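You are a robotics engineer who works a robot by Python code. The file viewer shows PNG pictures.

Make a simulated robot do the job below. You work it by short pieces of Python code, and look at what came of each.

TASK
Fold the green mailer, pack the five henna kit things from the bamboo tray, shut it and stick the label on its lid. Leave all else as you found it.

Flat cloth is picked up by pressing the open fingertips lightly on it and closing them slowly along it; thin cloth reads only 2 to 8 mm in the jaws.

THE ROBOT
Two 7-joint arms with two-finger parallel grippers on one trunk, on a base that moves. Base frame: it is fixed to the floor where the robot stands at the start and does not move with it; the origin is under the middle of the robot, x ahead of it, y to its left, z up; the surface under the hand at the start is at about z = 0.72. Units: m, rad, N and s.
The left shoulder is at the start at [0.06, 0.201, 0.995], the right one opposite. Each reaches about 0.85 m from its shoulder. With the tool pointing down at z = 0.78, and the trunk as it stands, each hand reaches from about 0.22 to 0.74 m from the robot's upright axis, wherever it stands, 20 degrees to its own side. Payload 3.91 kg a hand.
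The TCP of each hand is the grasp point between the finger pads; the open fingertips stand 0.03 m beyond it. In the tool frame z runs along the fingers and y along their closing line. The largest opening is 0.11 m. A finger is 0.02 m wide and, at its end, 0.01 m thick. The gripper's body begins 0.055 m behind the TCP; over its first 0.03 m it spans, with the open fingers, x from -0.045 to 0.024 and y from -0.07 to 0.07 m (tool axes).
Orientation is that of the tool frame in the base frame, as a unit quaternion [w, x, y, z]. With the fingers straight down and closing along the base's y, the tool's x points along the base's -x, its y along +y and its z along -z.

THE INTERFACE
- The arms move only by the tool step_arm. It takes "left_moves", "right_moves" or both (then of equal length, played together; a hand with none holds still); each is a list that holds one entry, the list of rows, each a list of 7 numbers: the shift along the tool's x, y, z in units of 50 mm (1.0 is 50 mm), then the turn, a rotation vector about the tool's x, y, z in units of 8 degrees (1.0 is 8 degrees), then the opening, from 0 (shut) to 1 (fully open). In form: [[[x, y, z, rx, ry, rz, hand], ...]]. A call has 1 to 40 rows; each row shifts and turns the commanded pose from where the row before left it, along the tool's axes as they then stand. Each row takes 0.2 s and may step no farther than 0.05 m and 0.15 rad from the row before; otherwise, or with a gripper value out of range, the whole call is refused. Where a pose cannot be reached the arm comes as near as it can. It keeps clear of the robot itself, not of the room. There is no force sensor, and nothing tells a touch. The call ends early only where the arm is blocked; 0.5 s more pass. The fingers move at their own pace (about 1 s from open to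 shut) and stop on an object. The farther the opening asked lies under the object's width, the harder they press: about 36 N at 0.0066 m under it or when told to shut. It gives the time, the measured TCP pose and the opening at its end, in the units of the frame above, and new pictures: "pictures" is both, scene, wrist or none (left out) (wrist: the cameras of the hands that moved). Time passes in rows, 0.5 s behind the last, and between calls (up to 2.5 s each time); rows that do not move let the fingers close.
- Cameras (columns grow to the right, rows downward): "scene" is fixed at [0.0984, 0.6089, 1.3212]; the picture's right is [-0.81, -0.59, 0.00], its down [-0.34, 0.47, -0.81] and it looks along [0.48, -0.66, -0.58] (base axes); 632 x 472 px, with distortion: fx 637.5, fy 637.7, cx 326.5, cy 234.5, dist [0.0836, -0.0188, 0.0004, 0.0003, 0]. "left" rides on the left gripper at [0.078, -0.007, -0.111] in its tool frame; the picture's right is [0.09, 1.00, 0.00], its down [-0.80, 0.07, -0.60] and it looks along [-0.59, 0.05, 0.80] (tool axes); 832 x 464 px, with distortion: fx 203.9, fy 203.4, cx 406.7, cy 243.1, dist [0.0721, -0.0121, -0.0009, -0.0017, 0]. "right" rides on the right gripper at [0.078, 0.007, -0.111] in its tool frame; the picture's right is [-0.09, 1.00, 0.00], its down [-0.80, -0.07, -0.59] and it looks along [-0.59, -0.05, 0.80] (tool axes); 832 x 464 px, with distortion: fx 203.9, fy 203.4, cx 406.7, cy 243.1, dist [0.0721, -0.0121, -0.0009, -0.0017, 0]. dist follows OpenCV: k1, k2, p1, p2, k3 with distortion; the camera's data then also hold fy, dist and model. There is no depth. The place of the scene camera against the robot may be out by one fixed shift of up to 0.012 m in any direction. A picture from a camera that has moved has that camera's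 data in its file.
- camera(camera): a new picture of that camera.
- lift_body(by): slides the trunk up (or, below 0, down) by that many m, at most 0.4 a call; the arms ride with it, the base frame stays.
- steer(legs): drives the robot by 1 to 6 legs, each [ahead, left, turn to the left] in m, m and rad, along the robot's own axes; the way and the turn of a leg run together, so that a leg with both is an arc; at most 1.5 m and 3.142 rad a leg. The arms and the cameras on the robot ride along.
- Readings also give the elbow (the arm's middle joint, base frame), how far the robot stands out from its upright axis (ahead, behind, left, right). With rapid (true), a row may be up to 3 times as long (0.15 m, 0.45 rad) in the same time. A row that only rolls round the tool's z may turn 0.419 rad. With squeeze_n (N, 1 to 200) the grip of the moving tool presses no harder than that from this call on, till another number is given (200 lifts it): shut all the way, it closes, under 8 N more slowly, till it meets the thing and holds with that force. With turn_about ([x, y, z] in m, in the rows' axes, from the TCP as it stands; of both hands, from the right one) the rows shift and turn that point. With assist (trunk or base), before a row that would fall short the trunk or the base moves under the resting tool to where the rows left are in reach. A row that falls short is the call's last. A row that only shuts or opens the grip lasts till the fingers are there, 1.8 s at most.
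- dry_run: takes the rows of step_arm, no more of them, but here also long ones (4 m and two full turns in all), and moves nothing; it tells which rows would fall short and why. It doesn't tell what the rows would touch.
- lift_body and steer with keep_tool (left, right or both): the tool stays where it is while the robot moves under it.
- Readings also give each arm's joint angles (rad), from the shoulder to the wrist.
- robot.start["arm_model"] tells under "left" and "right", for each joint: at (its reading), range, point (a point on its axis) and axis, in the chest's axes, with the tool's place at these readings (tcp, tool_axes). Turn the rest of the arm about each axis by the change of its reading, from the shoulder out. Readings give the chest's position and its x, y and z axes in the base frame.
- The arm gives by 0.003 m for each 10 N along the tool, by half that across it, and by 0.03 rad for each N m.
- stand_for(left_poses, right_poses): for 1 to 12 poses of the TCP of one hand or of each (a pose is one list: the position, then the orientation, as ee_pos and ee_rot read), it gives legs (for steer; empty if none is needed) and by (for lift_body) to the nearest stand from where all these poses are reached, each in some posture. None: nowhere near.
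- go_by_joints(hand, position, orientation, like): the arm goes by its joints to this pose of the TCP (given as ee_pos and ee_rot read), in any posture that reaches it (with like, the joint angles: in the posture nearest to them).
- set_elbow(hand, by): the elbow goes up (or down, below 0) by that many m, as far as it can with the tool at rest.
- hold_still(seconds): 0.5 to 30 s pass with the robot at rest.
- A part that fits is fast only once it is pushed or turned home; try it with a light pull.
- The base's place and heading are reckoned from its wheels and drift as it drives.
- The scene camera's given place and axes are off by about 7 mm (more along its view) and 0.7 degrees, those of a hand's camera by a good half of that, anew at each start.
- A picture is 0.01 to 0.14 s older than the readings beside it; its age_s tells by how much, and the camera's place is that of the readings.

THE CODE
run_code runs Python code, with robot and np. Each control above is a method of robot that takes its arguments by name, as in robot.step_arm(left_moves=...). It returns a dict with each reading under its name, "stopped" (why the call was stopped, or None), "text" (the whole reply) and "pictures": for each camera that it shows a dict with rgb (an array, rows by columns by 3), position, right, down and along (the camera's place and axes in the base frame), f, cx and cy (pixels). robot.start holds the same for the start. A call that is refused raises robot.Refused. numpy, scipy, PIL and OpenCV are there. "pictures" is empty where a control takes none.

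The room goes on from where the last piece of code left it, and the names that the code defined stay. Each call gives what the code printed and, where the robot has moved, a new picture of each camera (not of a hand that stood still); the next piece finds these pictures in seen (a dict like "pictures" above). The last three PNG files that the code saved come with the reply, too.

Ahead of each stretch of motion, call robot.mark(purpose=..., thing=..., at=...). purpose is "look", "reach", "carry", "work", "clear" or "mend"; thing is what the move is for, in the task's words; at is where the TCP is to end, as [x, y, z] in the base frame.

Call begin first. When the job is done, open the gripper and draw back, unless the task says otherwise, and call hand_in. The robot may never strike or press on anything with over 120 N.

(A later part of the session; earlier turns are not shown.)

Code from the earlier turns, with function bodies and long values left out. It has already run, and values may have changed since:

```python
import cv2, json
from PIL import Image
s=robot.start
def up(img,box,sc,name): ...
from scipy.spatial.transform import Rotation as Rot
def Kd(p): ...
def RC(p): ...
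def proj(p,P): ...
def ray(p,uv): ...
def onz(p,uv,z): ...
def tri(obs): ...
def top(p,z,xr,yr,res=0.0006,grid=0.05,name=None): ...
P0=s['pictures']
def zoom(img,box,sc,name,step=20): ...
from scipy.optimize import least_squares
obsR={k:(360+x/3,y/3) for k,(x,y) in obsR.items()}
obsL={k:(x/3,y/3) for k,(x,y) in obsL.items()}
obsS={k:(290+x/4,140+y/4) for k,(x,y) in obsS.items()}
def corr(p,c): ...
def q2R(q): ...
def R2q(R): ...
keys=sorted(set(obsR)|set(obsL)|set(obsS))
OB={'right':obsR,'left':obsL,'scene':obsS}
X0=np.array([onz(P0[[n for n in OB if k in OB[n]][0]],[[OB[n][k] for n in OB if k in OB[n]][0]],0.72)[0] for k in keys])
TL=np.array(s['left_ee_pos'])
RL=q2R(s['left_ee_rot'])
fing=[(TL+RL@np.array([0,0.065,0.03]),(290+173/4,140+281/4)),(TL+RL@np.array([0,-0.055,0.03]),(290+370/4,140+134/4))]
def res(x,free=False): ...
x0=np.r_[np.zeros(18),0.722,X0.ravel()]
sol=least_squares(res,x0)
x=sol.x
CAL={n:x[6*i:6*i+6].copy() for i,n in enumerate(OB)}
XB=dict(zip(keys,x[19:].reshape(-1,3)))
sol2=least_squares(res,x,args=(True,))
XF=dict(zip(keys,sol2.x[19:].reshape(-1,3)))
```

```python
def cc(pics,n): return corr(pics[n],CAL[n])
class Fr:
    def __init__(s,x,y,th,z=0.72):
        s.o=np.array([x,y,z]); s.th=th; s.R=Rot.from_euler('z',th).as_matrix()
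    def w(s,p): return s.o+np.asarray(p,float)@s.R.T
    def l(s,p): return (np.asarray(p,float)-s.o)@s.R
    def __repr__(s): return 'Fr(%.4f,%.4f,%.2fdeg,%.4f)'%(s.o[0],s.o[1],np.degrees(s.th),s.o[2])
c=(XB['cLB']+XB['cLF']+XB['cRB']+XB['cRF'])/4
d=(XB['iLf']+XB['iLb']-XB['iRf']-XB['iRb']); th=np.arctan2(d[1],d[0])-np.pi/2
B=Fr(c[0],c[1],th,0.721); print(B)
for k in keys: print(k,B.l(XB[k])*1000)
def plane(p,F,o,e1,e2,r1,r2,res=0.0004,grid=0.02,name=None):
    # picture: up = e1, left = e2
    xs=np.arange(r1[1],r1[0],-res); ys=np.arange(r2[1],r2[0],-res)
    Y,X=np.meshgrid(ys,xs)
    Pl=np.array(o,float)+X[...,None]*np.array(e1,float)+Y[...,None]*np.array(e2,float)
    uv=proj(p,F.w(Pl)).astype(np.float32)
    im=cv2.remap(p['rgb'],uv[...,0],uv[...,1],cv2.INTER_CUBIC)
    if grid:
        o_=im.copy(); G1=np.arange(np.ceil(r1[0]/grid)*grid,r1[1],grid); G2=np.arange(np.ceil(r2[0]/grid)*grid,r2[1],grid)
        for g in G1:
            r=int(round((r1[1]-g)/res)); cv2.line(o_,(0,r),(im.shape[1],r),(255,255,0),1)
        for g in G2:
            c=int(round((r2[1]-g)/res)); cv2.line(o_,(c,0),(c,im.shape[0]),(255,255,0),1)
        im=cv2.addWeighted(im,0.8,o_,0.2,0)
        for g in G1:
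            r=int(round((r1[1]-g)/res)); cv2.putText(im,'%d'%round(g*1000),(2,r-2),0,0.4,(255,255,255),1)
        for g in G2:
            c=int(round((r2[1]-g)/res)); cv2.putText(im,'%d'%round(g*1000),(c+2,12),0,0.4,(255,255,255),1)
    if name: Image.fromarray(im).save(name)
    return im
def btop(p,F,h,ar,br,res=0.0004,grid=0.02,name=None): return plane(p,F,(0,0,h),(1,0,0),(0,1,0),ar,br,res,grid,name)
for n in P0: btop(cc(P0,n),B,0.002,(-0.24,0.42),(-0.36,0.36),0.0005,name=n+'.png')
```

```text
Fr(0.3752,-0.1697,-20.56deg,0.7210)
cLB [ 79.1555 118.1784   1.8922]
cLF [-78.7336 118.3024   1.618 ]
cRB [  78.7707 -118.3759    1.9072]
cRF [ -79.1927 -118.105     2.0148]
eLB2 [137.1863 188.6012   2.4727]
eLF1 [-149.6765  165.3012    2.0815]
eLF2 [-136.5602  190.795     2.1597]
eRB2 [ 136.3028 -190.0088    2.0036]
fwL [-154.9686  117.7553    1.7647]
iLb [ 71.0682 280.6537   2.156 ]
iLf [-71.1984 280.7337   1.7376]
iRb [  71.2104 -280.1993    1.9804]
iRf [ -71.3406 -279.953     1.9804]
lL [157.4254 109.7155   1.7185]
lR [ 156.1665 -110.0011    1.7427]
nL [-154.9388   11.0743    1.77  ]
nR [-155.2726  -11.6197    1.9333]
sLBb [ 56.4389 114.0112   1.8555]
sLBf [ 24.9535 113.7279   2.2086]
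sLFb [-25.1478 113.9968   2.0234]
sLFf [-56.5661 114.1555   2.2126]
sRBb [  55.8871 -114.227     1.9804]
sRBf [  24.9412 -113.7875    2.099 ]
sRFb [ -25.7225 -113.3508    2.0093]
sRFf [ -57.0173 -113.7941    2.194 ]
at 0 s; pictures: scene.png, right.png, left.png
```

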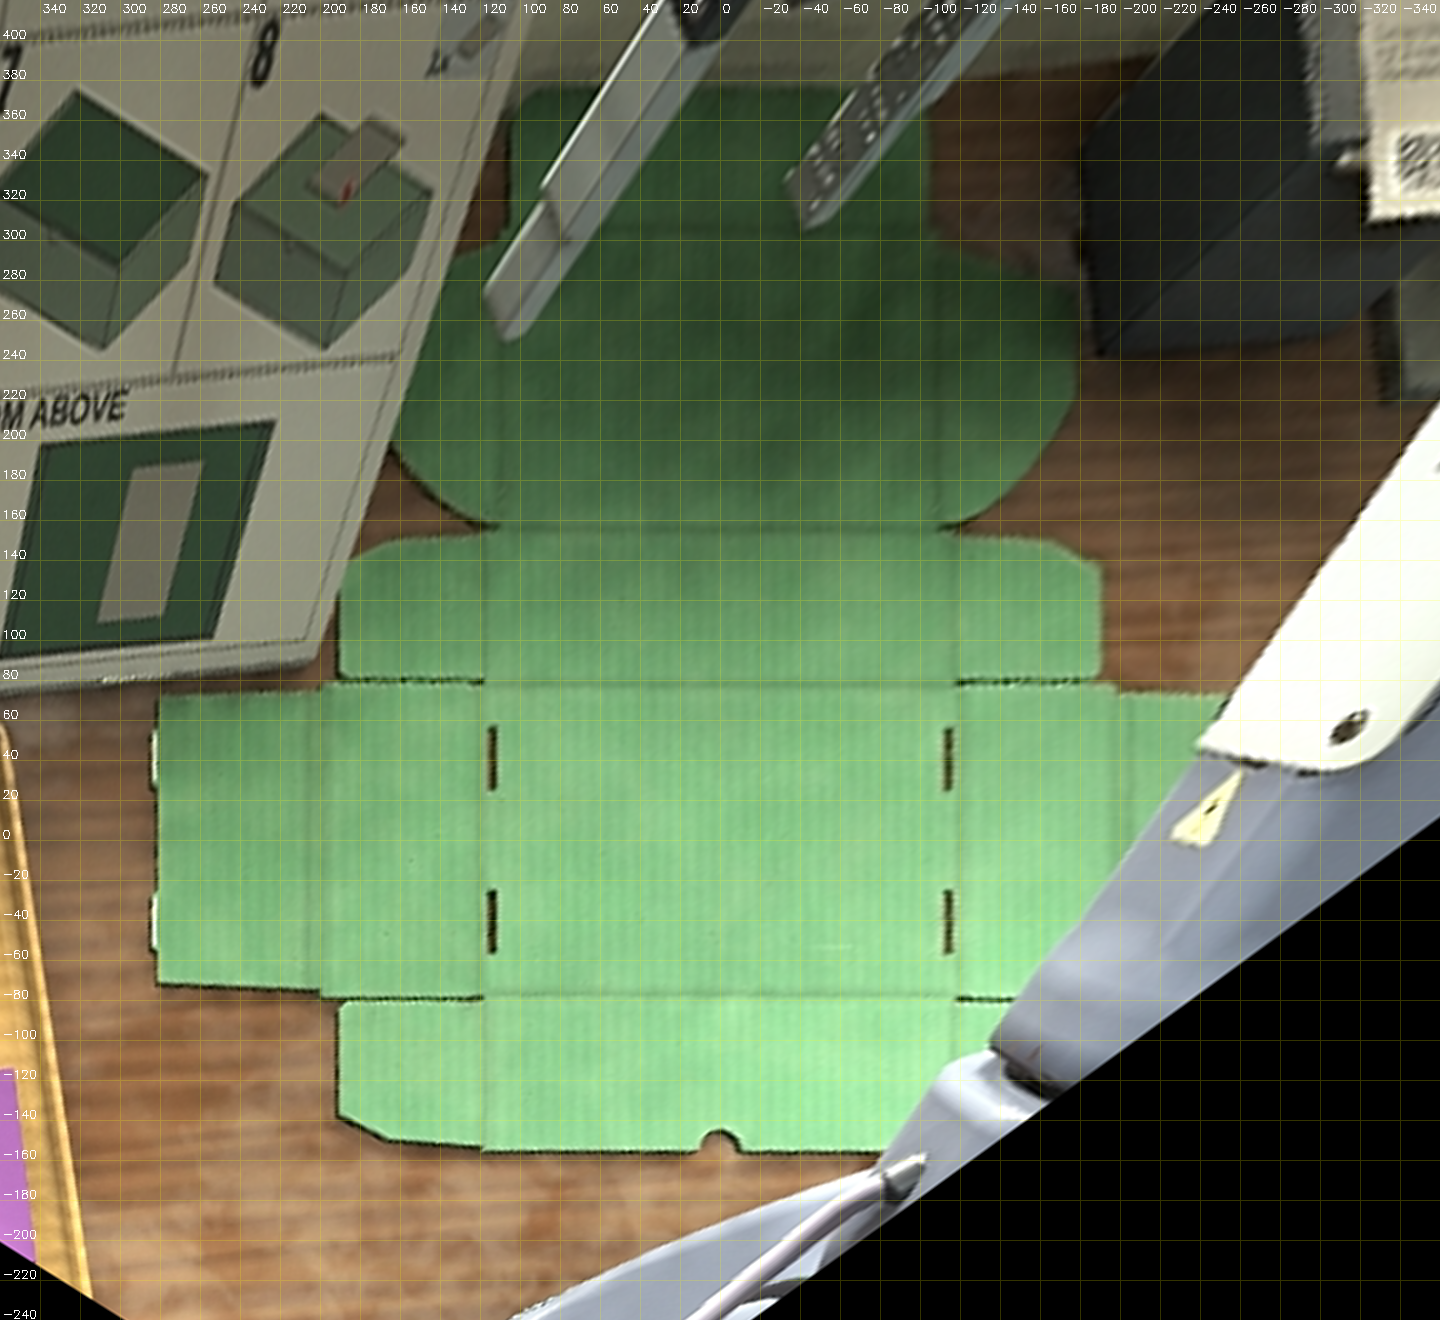

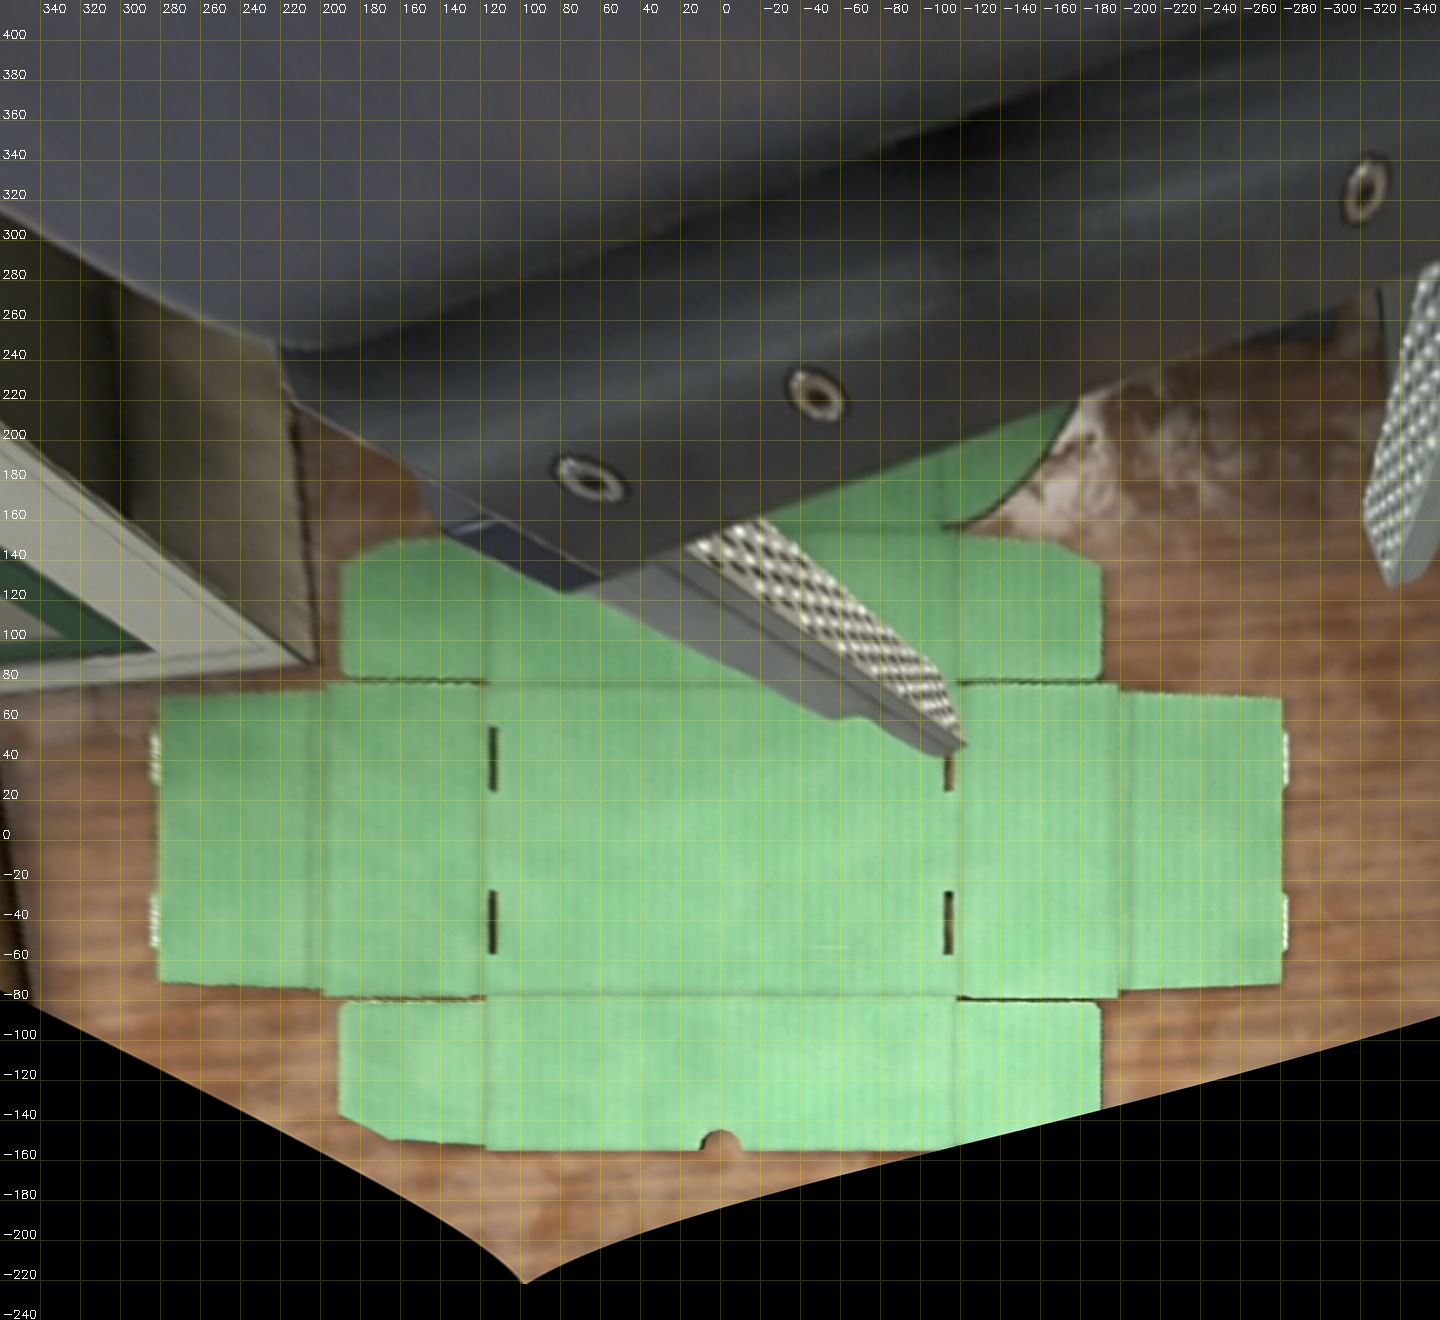

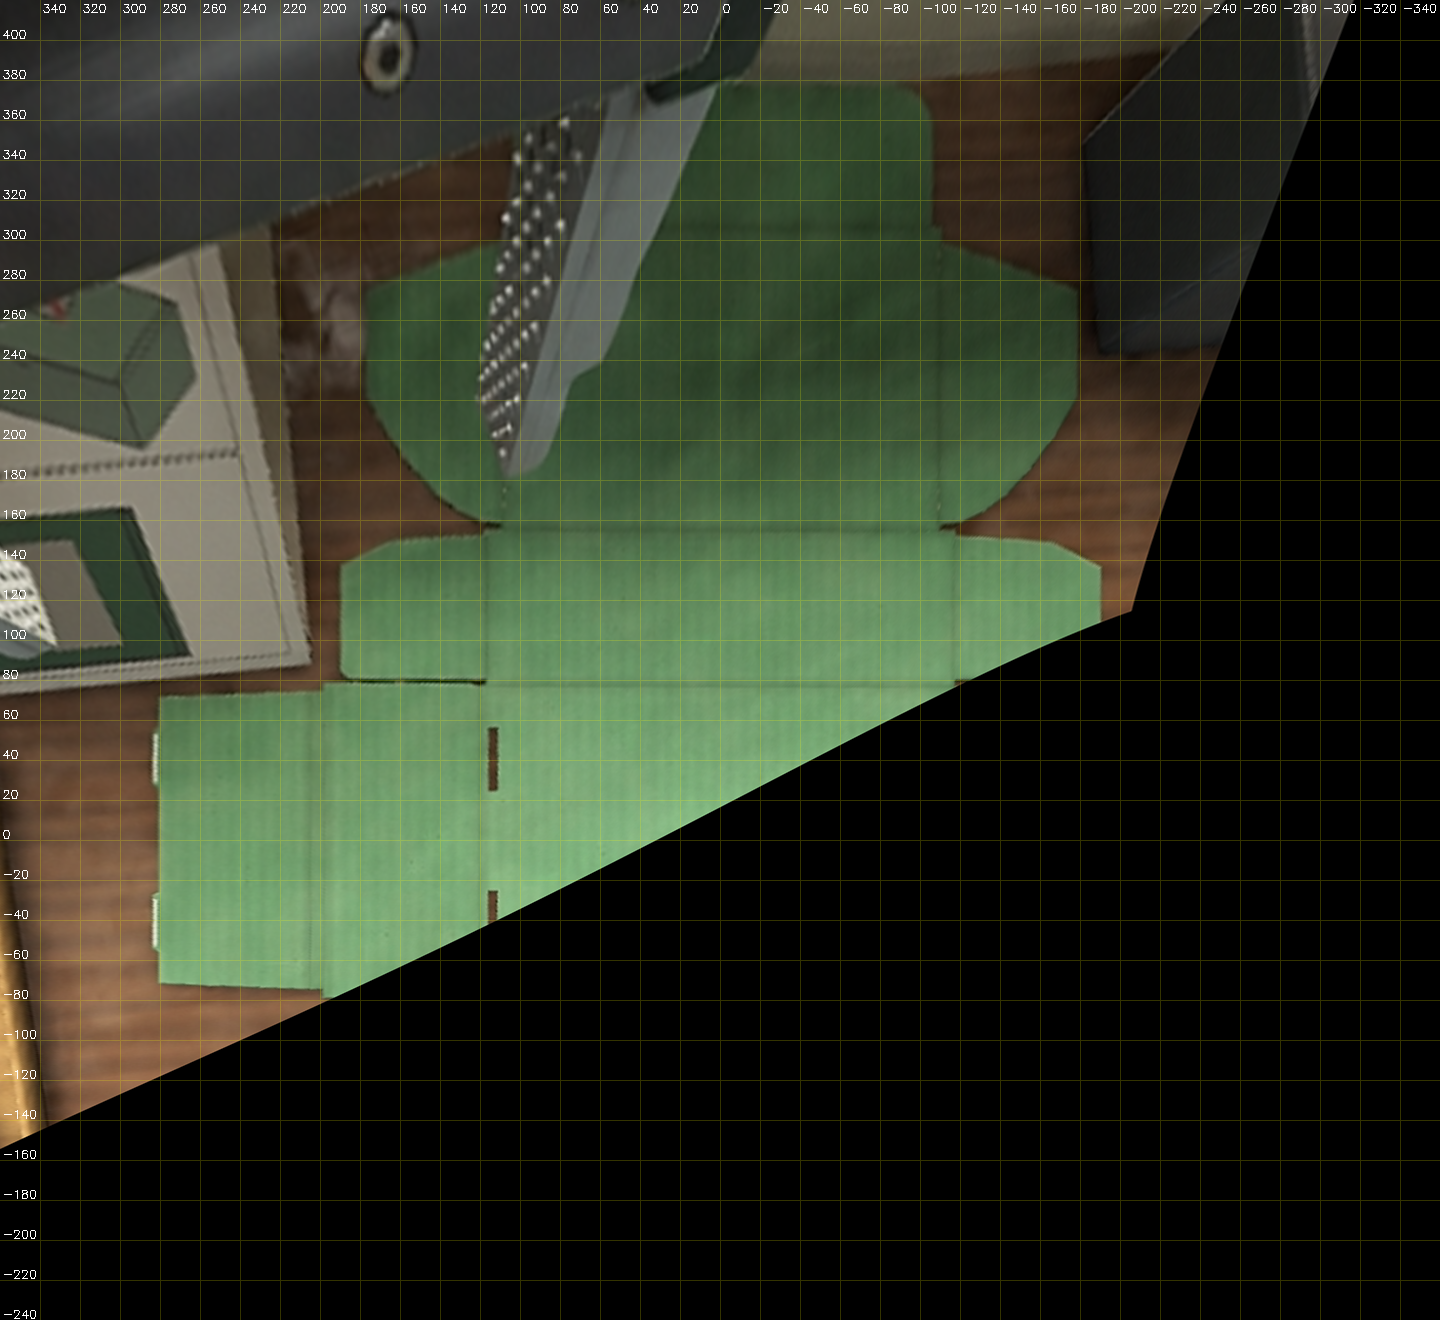

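```python
zoom(P0['scene']['rgb'],(250,0,560,230),5,'a.png')
zoom(P0['left']['rgb'],(0,100,832,464),2,'b.png',40)
zoom(P0['right']['rgb'],(0,100,832,464),2,'c.png',40)
```

```text
at 0 s; pictures: a.png, b.png, c.png
```

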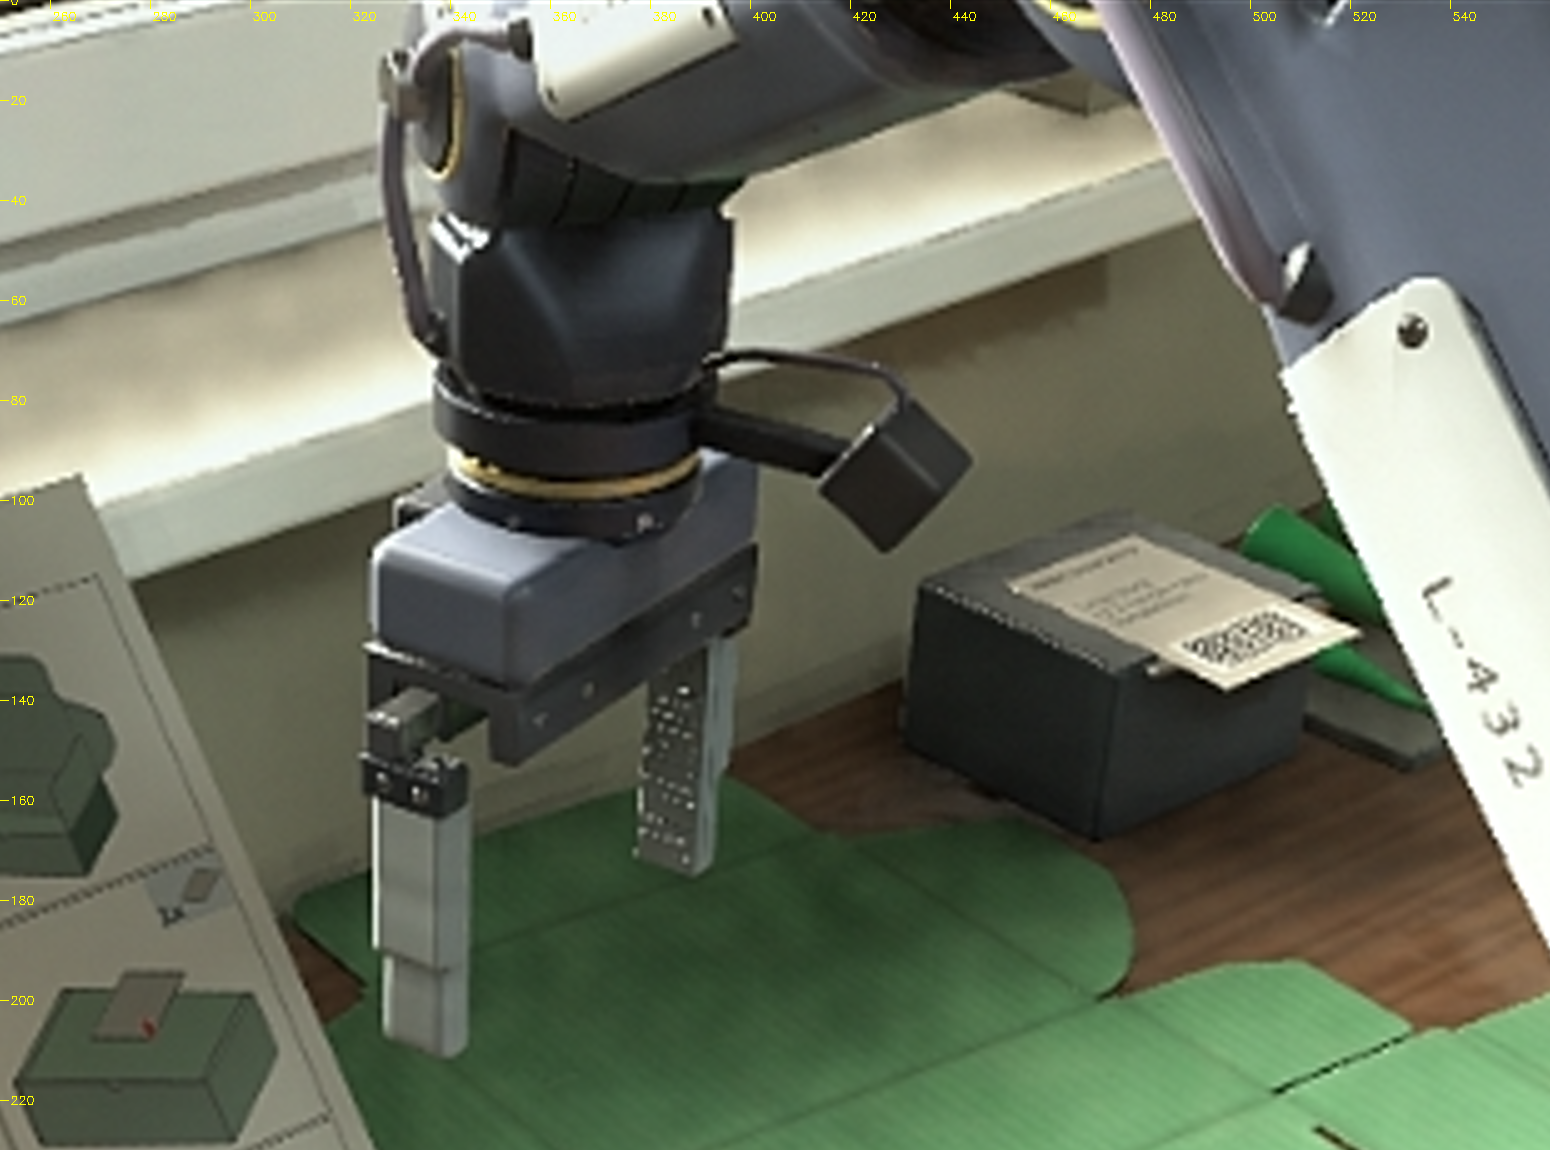

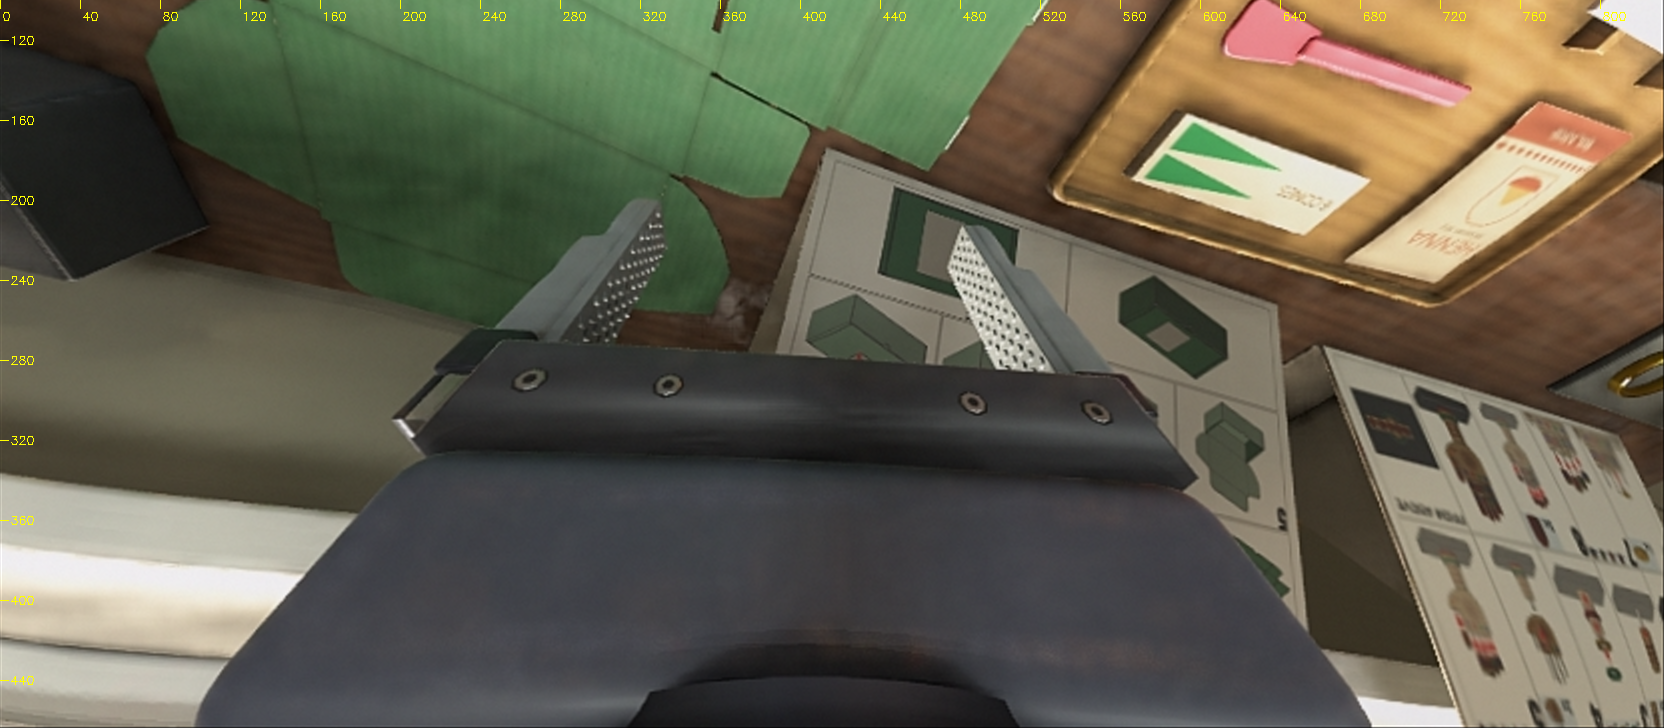

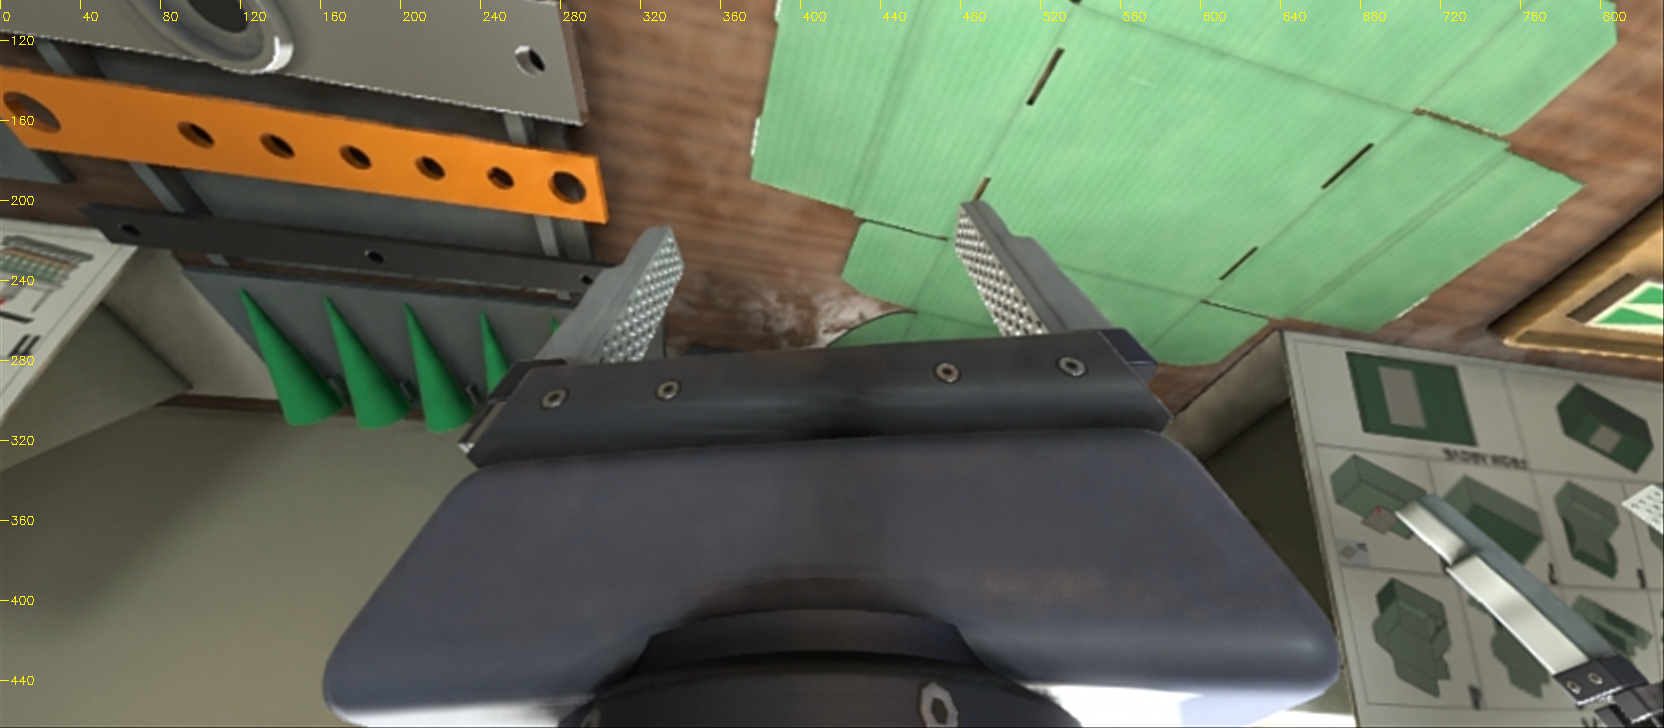

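```python
S0,L0,R0=cc(P0,'scene'),cc(P0,'left'),cc(P0,'right')
def T(obs):
    X,e=tri(obs); return np.round(B.l(X)*1000,1),np.round(X,4),np.round(np.array(e)*1000,1)
sa=lambda x,y:(250+x/5,y/5); lb=lambda x,y:(x/2,100+y/2)
print('disp top back-left',T([(S0,sa(918,587)),(L0,lb(72,279))]))
print('disp bottom back-left',T([(S0,sa(903,738)),(L0,lb(208,226))]))
print('disp bottom front-left',T([(S0,sa(1097,840)),(L0,lb(133,84))]))
print('disp bottom front-right',B.l(onz(S0,[sa(1303,745)],0.721))*1000)
print('card corner',T([(S0,(345,279)),(L0,(413,174)),(R0,(640,264))]))
print('card 8 red',T([(S0,sa(148,1026)),(L0,lb(858,357)),(R0,lb(1379,512))]))
print('card far bottom',T([(S0,(67,421)),(L0,lb(1277,305))]))
# sill edges: intersect planes
def line2(p1,a,b,p2,c,d):
    n1=np.cross(*ray(p1,[a,b])); n2=np.cross(*ray(p2,[c,d])); dd=np.cross(n1,n2); dd/=np.linalg.norm(dd)
    X=np.linalg.solve(np.array([n1,n2,B.R[:,1]]),[n1@p1['position'],n2@p2['position'],B.R[:,1]@B.o]); return B.l(X)*1000,dd@B.R
print('sill low',line2(S0,sa(135,580),sa(1195,218),L0,lb(0,474),lb(345,514)))
print('sill top',line2(S0,sa(100,510),sa(1165,160),L0,lb(0,544),lb(295,572)))
print('table front',B.l(onz(S0,[(530,455),(560,410)],0.721))*1000)
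# hand outline in tool frame (plane y=0)
def inplane(p,uv,o,n):
    r=ray(p,[uv])[0]; return p['position']+r*((o-p['position'])@n/(r@n))
for nm,uv,yy in [('cam low',sa(885,553),0.005),('cam out',sa(972,461),-0.02),('cam top',sa(905,400),-0.01),('cam in',sa(820,487),0.01),('body top',sa(373,552),0.06),('body low',sa(366,645),0.06),('plate low',sa(520,766),0.06),('step',sa(385,955),0.067),('carr',sa(362,797),0.07),('tip',sa(385,1038),0.065),('tip2',sa(447,1058),0.065)]:
    X=inplane(S0,uv,TL+RL[:,1]*yy,RL[:,1]); print(nm,(X-TL)@RL*1000)
```

```text
disp top back-left (array([ 354.9, -188. ,   67.1]), array([ 0.6414, -0.4702,  0.7881]), array([1.4, 1.4]))
disp bottom back-left (array([ 345.8, -178.7,    5.1]), array([ 0.6362, -0.4584,  0.7261]), array([0.4, 0.4]))
disp bottom front-left (array([ 248.7, -195.9,   -2.4]), array([ 0.5392, -0.4404,  0.7186]), array([0.2, 0.2]))
disp bottom front-right [[ 259.3146 -317.7488    0.    ]]
card corner (array([ 88.4, 205.1,   2.2]), array([ 0.53  , -0.0086,  0.7232]), array([0.7, 0.5, 1.1]))
card 8 red (array([171.4, 266.7, 111.7]), array([0.6293, 0.0199, 0.8327]), array([0.4, 0.7, 1. ]))
card far bottom (array([ 45.8, 621.4,   5.8]), array([0.6362, 0.3961, 0.7268]), array([0.6, 0.6]))
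sill low (array([325.6127,  -0.    , 184.5355]), array([-0.1572,  0.9874,  0.0164]))
sill top (array([331.9633,  -0.    , 208.4614]), array([-0.1355,  0.9908,  0.0012]))
table front [[-272.6567  203.5523    0.    ]
 [-248.1582  126.3818    0.    ]]
cam low [  90.6541    5.     -111.1427]
cam out [  97.826   -20.     -126.9692]
cam top [  84.0876  -10.     -141.7183]
cam in [  74.8979   10.     -125.1093]
body top [ -16.9605   60.     -102.7036]
body low [-19.1542  60.     -77.832 ]
plate low [ 27.2731  60.     -59.2887]
step [-8.0715 67.      2.946 ]
carr [-12.991   70.     -42.3119]
tip [-9.5466 65.     29.7049]
tip2 [10.461  65.     28.2208]
at 0 s; pictures: none, as the robot has not moved
```

```python
from scipy.spatial.transform import Slerp
from scipy.ndimage import gaussian_filter1d
LOG=[]; ST={}; CMD={}
D2R=np.pi/180
RD=np.diag([-1.,1,-1])
def rv(ax,deg): return Rot.from_rotvec(np.array(ax,float)/np.linalg.norm(ax)*deg*D2R).as_matrix()
class Pose:
    def __init__(s,p,R,w): s.p=np.array(p,float); s.R=np.array(R,float); s.w=float(w)
    def pt(s,t): return s.p+s.R@np.array(t,float)
    def sh(s,d=(0,0,0),w=None,F=None): return Pose(s.p+(F or B).R@np.array(d,float)/1000,s.R,s.w if w is None else w/1000)
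def meas(h): return Pose(ST[h+'_ee_pos'],q2R(ST[h+'_ee_rot']),ST[h+'_width'])
def note(r):
    ST.update({k:v for k,v in r.items() if k not in('pictures','text')})
    LOG.append(dict(st=dict(ST),pics=r.get('pictures',{}),cmd={h:Pose(c.p,c.R,c.w) for h,c in CMD.items()}))
    if r.get('stopped'): print('STOPPED:',r['stopped'])
note(s)
robot.mark(purpose='reach',thing='green mailer',at=[float(v) for v in B.w([-0.01,0.048,0.032])])
r=robot.steer(legs=[[-0.088,0.0,-0.359]]); print(r['text']); note(r)
```

```text
time: 1.6
left_ee_pos: [0.3879, -0.1792, 0.91]
left_ee_rot: [-0.002, 0.175, 0.985, 0.002]
left_width: 0.1102
left_joint angles: [-0.545, 0.878, -0.072, 1.297, -0.276, 1.154, 0.63]
left_elbow: [0.2273, 0.0574, 1.2448]
right_ee_pos: [0.0646, -0.476, 0.8979]
right_ee_rot: [-0.001, 0.176, 0.984, 0.0]
right_width: 0.1101
right_joint angles: [0.44, 0.089, -0.122, 2.03, -0.374, 0.869, -0.34]
right_elbow: [-0.1199, -0.3226, 1.3049]
trunk travel left (down, up): [-0.439, 0.151]
robot x, y, heading: [-0.0888, 0.0157, -0.347]
stands out: [0.568, 0.287, 0.296, 0.479]
chest position: [-0.0855, 0.014, 0.9945]
chest axes: [[0.9386, -0.3451, -0.0021], [0.3451, 0.9386, 0.001], [0.0016, -0.0017, 1.0]]
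at 2 s; pictures: scene, right, left
```

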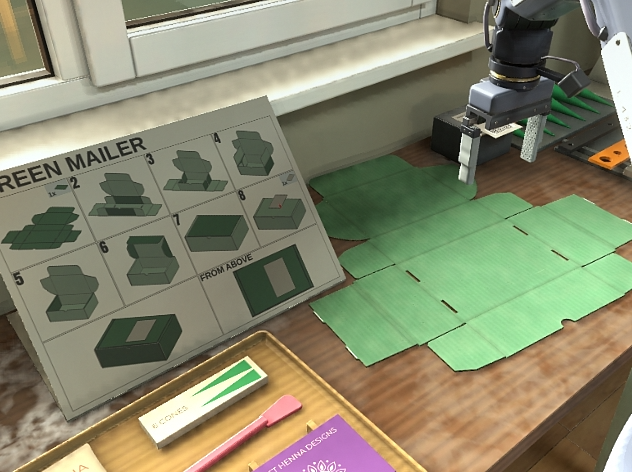

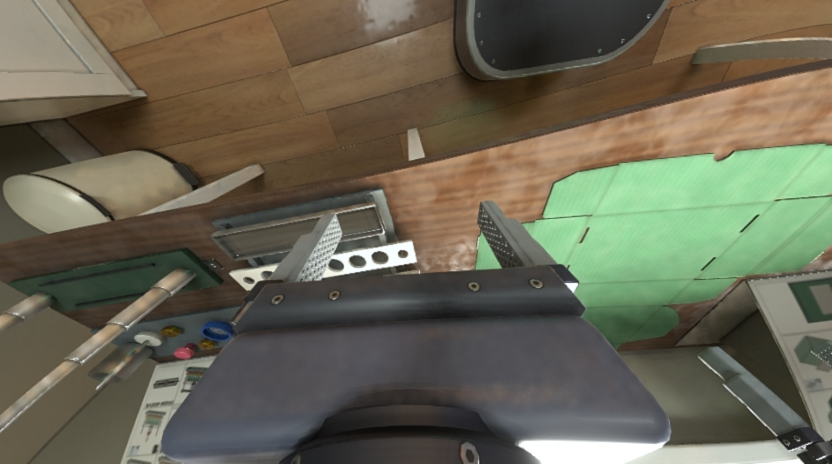

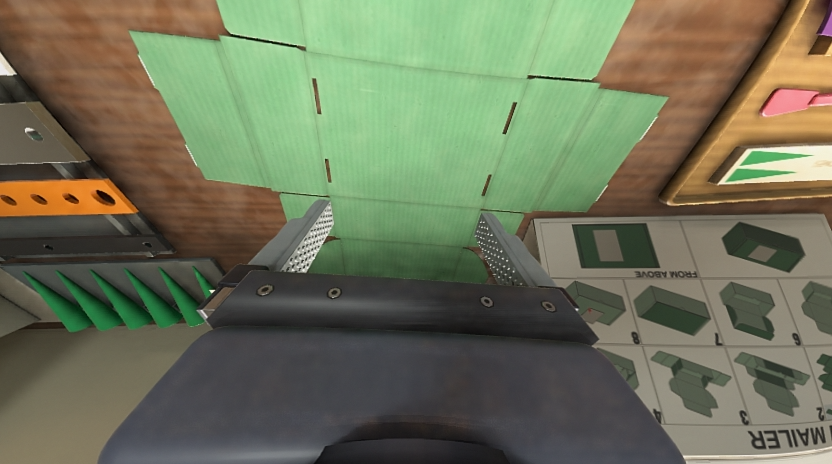

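```python
P1=dict(seen); LOG[-1]['pics']=P1
# blank model, mm, flat coordinates (a,b)
def mir(pl): return [(a,-b) for a,b in pl]
def mira(pl): return [(-a,b) for a,b in pl]
ear=[(80,117.5),(152.5,117.5),(149.5,165),(136.5,190),(83,190),(80,187)]
outer=[(-78.5,120),(78.5,120),(78.5,198.5),(-78.5,198.5)]
strip=[(-75,198.5),(75,198.5),(74.5,205),(-74.5,205)]
inner=[(-74.5,205),(74.5,205),(71.2,280.5),(54,280.5),(53,283.5),(28,283.5),(27,280.5),(-27,280.5),(-28,283.5),(-53,283.5),(-54,280.5),(-71.2,280.5)]
dust=[(158,110),(299,110),(275,178),(225,178),(200,166),(172,142),(160,122)]
PAN={ # name:(parent,hinge point,axis,outline)
'base':(None,None,None,[(-77.5,-120),(-77.5,120),(77.5,120),(77.5,-120)]),
'F':('base',(-77.5,0),(0,1,0),[(-77.5,-117.5),(-155,-117.5),(-155,-11),(-147,-7),(-145,0),(-147,7),(-155,11),(-155,117.5),(-77.5,117.5)]),
'K':('base',(77.5,0),(0,-1,0),[(77.5,-117.5),(155,-117.5),(155,117.5),(77.5,117.5)]),
'eFL':('F',(0,117.5),(1,0,0),mira(ear)),'eFR':('F',(0,-117.5),(-1,0,0),mir(mira(ear))),
'eKL':('K',(0,117.5),(1,0,0),ear),'eKR':('K',(0,-117.5),(-1,0,0),mir(ear)),
'oL':('base',(0,120),(1,0,0),outer),'sL':('oL',(0,198.5),(1,0,0),strip),'iL':('sL',(0,205),(1,0,0),inner),
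'oR':('base',(0,-120),(-1,0,0),mir(outer)),'sR':('oR',(0,-198.5),(-1,0,0),mir(strip)),'iR':('sR',(0,-205),(-1,0,0),mir(inner)),
'lid':('K',(155,0),(0,-1,0),[(155,-110),(306,-110),(306,110),(155,110)]),
'dL':('lid',(0,110),(1,0,0),dust),'dR':('lid',(0,-110),(-1,0,0),mir(dust)),
'tuck':('lid',(306,0),(0,-1,0),[(306,-106),(360,-105),(372,-100),(377,-88),(377,88),(372,100),(360,105),(306,106)])}
def ptf(name,ang):
    par,hp,ax,_=PAN[name]
    if par is None: return np.eye(3),np.zeros(3)
    R0_,t0=ptf(par,ang); R=rv(ax,ang.get(name,0)); h=np.array([hp[0],hp[1],1.0])
    return R0_@R,R0_@(h-R@h)+t0
def pp(name,ang,pts,hh=1.8):
    R,t=ptf(name,ang); pts=np.array(pts,float).reshape(-1,2)
    return np.c_[pts,np.full(len(pts),hh)]@R.T+t
SLOTS=[[(sa_*25,sb*112),(sa_*56.5,sb*112),(sa_*56.5,sb*116),(sa_*25,sb*116)] for sa_ in(1,-1) for sb in(1,-1)]
def overlay(p,F,ang,name,box=None,sc=2,only=None,extra=None):
    H,W=p['rgb'].shape[:2]; box=box or (0,0,W,H)
    im=zoom(p['rgb'],box,sc,None,40 if sc<3 else 20)
    L=[pp(n,ang,PAN[n][3]) for n in PAN if (only is None or n in only)]+[pp('base',ang,q) for q in SLOTS]
    if extra: L+=extra
    for P in L:
        P=np.array(P,float); Q=np.concatenate([np.linspace(P[i],P[(i+1)%len(P)],12) for i in range(len(P))])
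        uv=(proj(p,F.w(Q/1000))-box[:2])*sc
        for u0,u1 in zip(uv[:-1],uv[1:]):
            if abs(u0).max()<5000 and abs(u1).max()<5000: cv2.line(im,tuple(np.round(u0*16).astype(int).tolist()),tuple(np.round(u1*16).astype(int).tolist()),(255,0,255),1,cv2.LINE_AA,4)
    if name: Image.fromarray(im).save(name)
    return im
zoom(P1['left']['rgb'],(110,0,690,260),3,'a.png')
zoom(P1['right']['rgb'],(460,120,832,360),4,'b.png')
overlay(cc(P1,'left'),B,{},'c.png',(110,0,690,280),3)
```

```text
at 2 s; pictures: a.png, b.png, c.png
```

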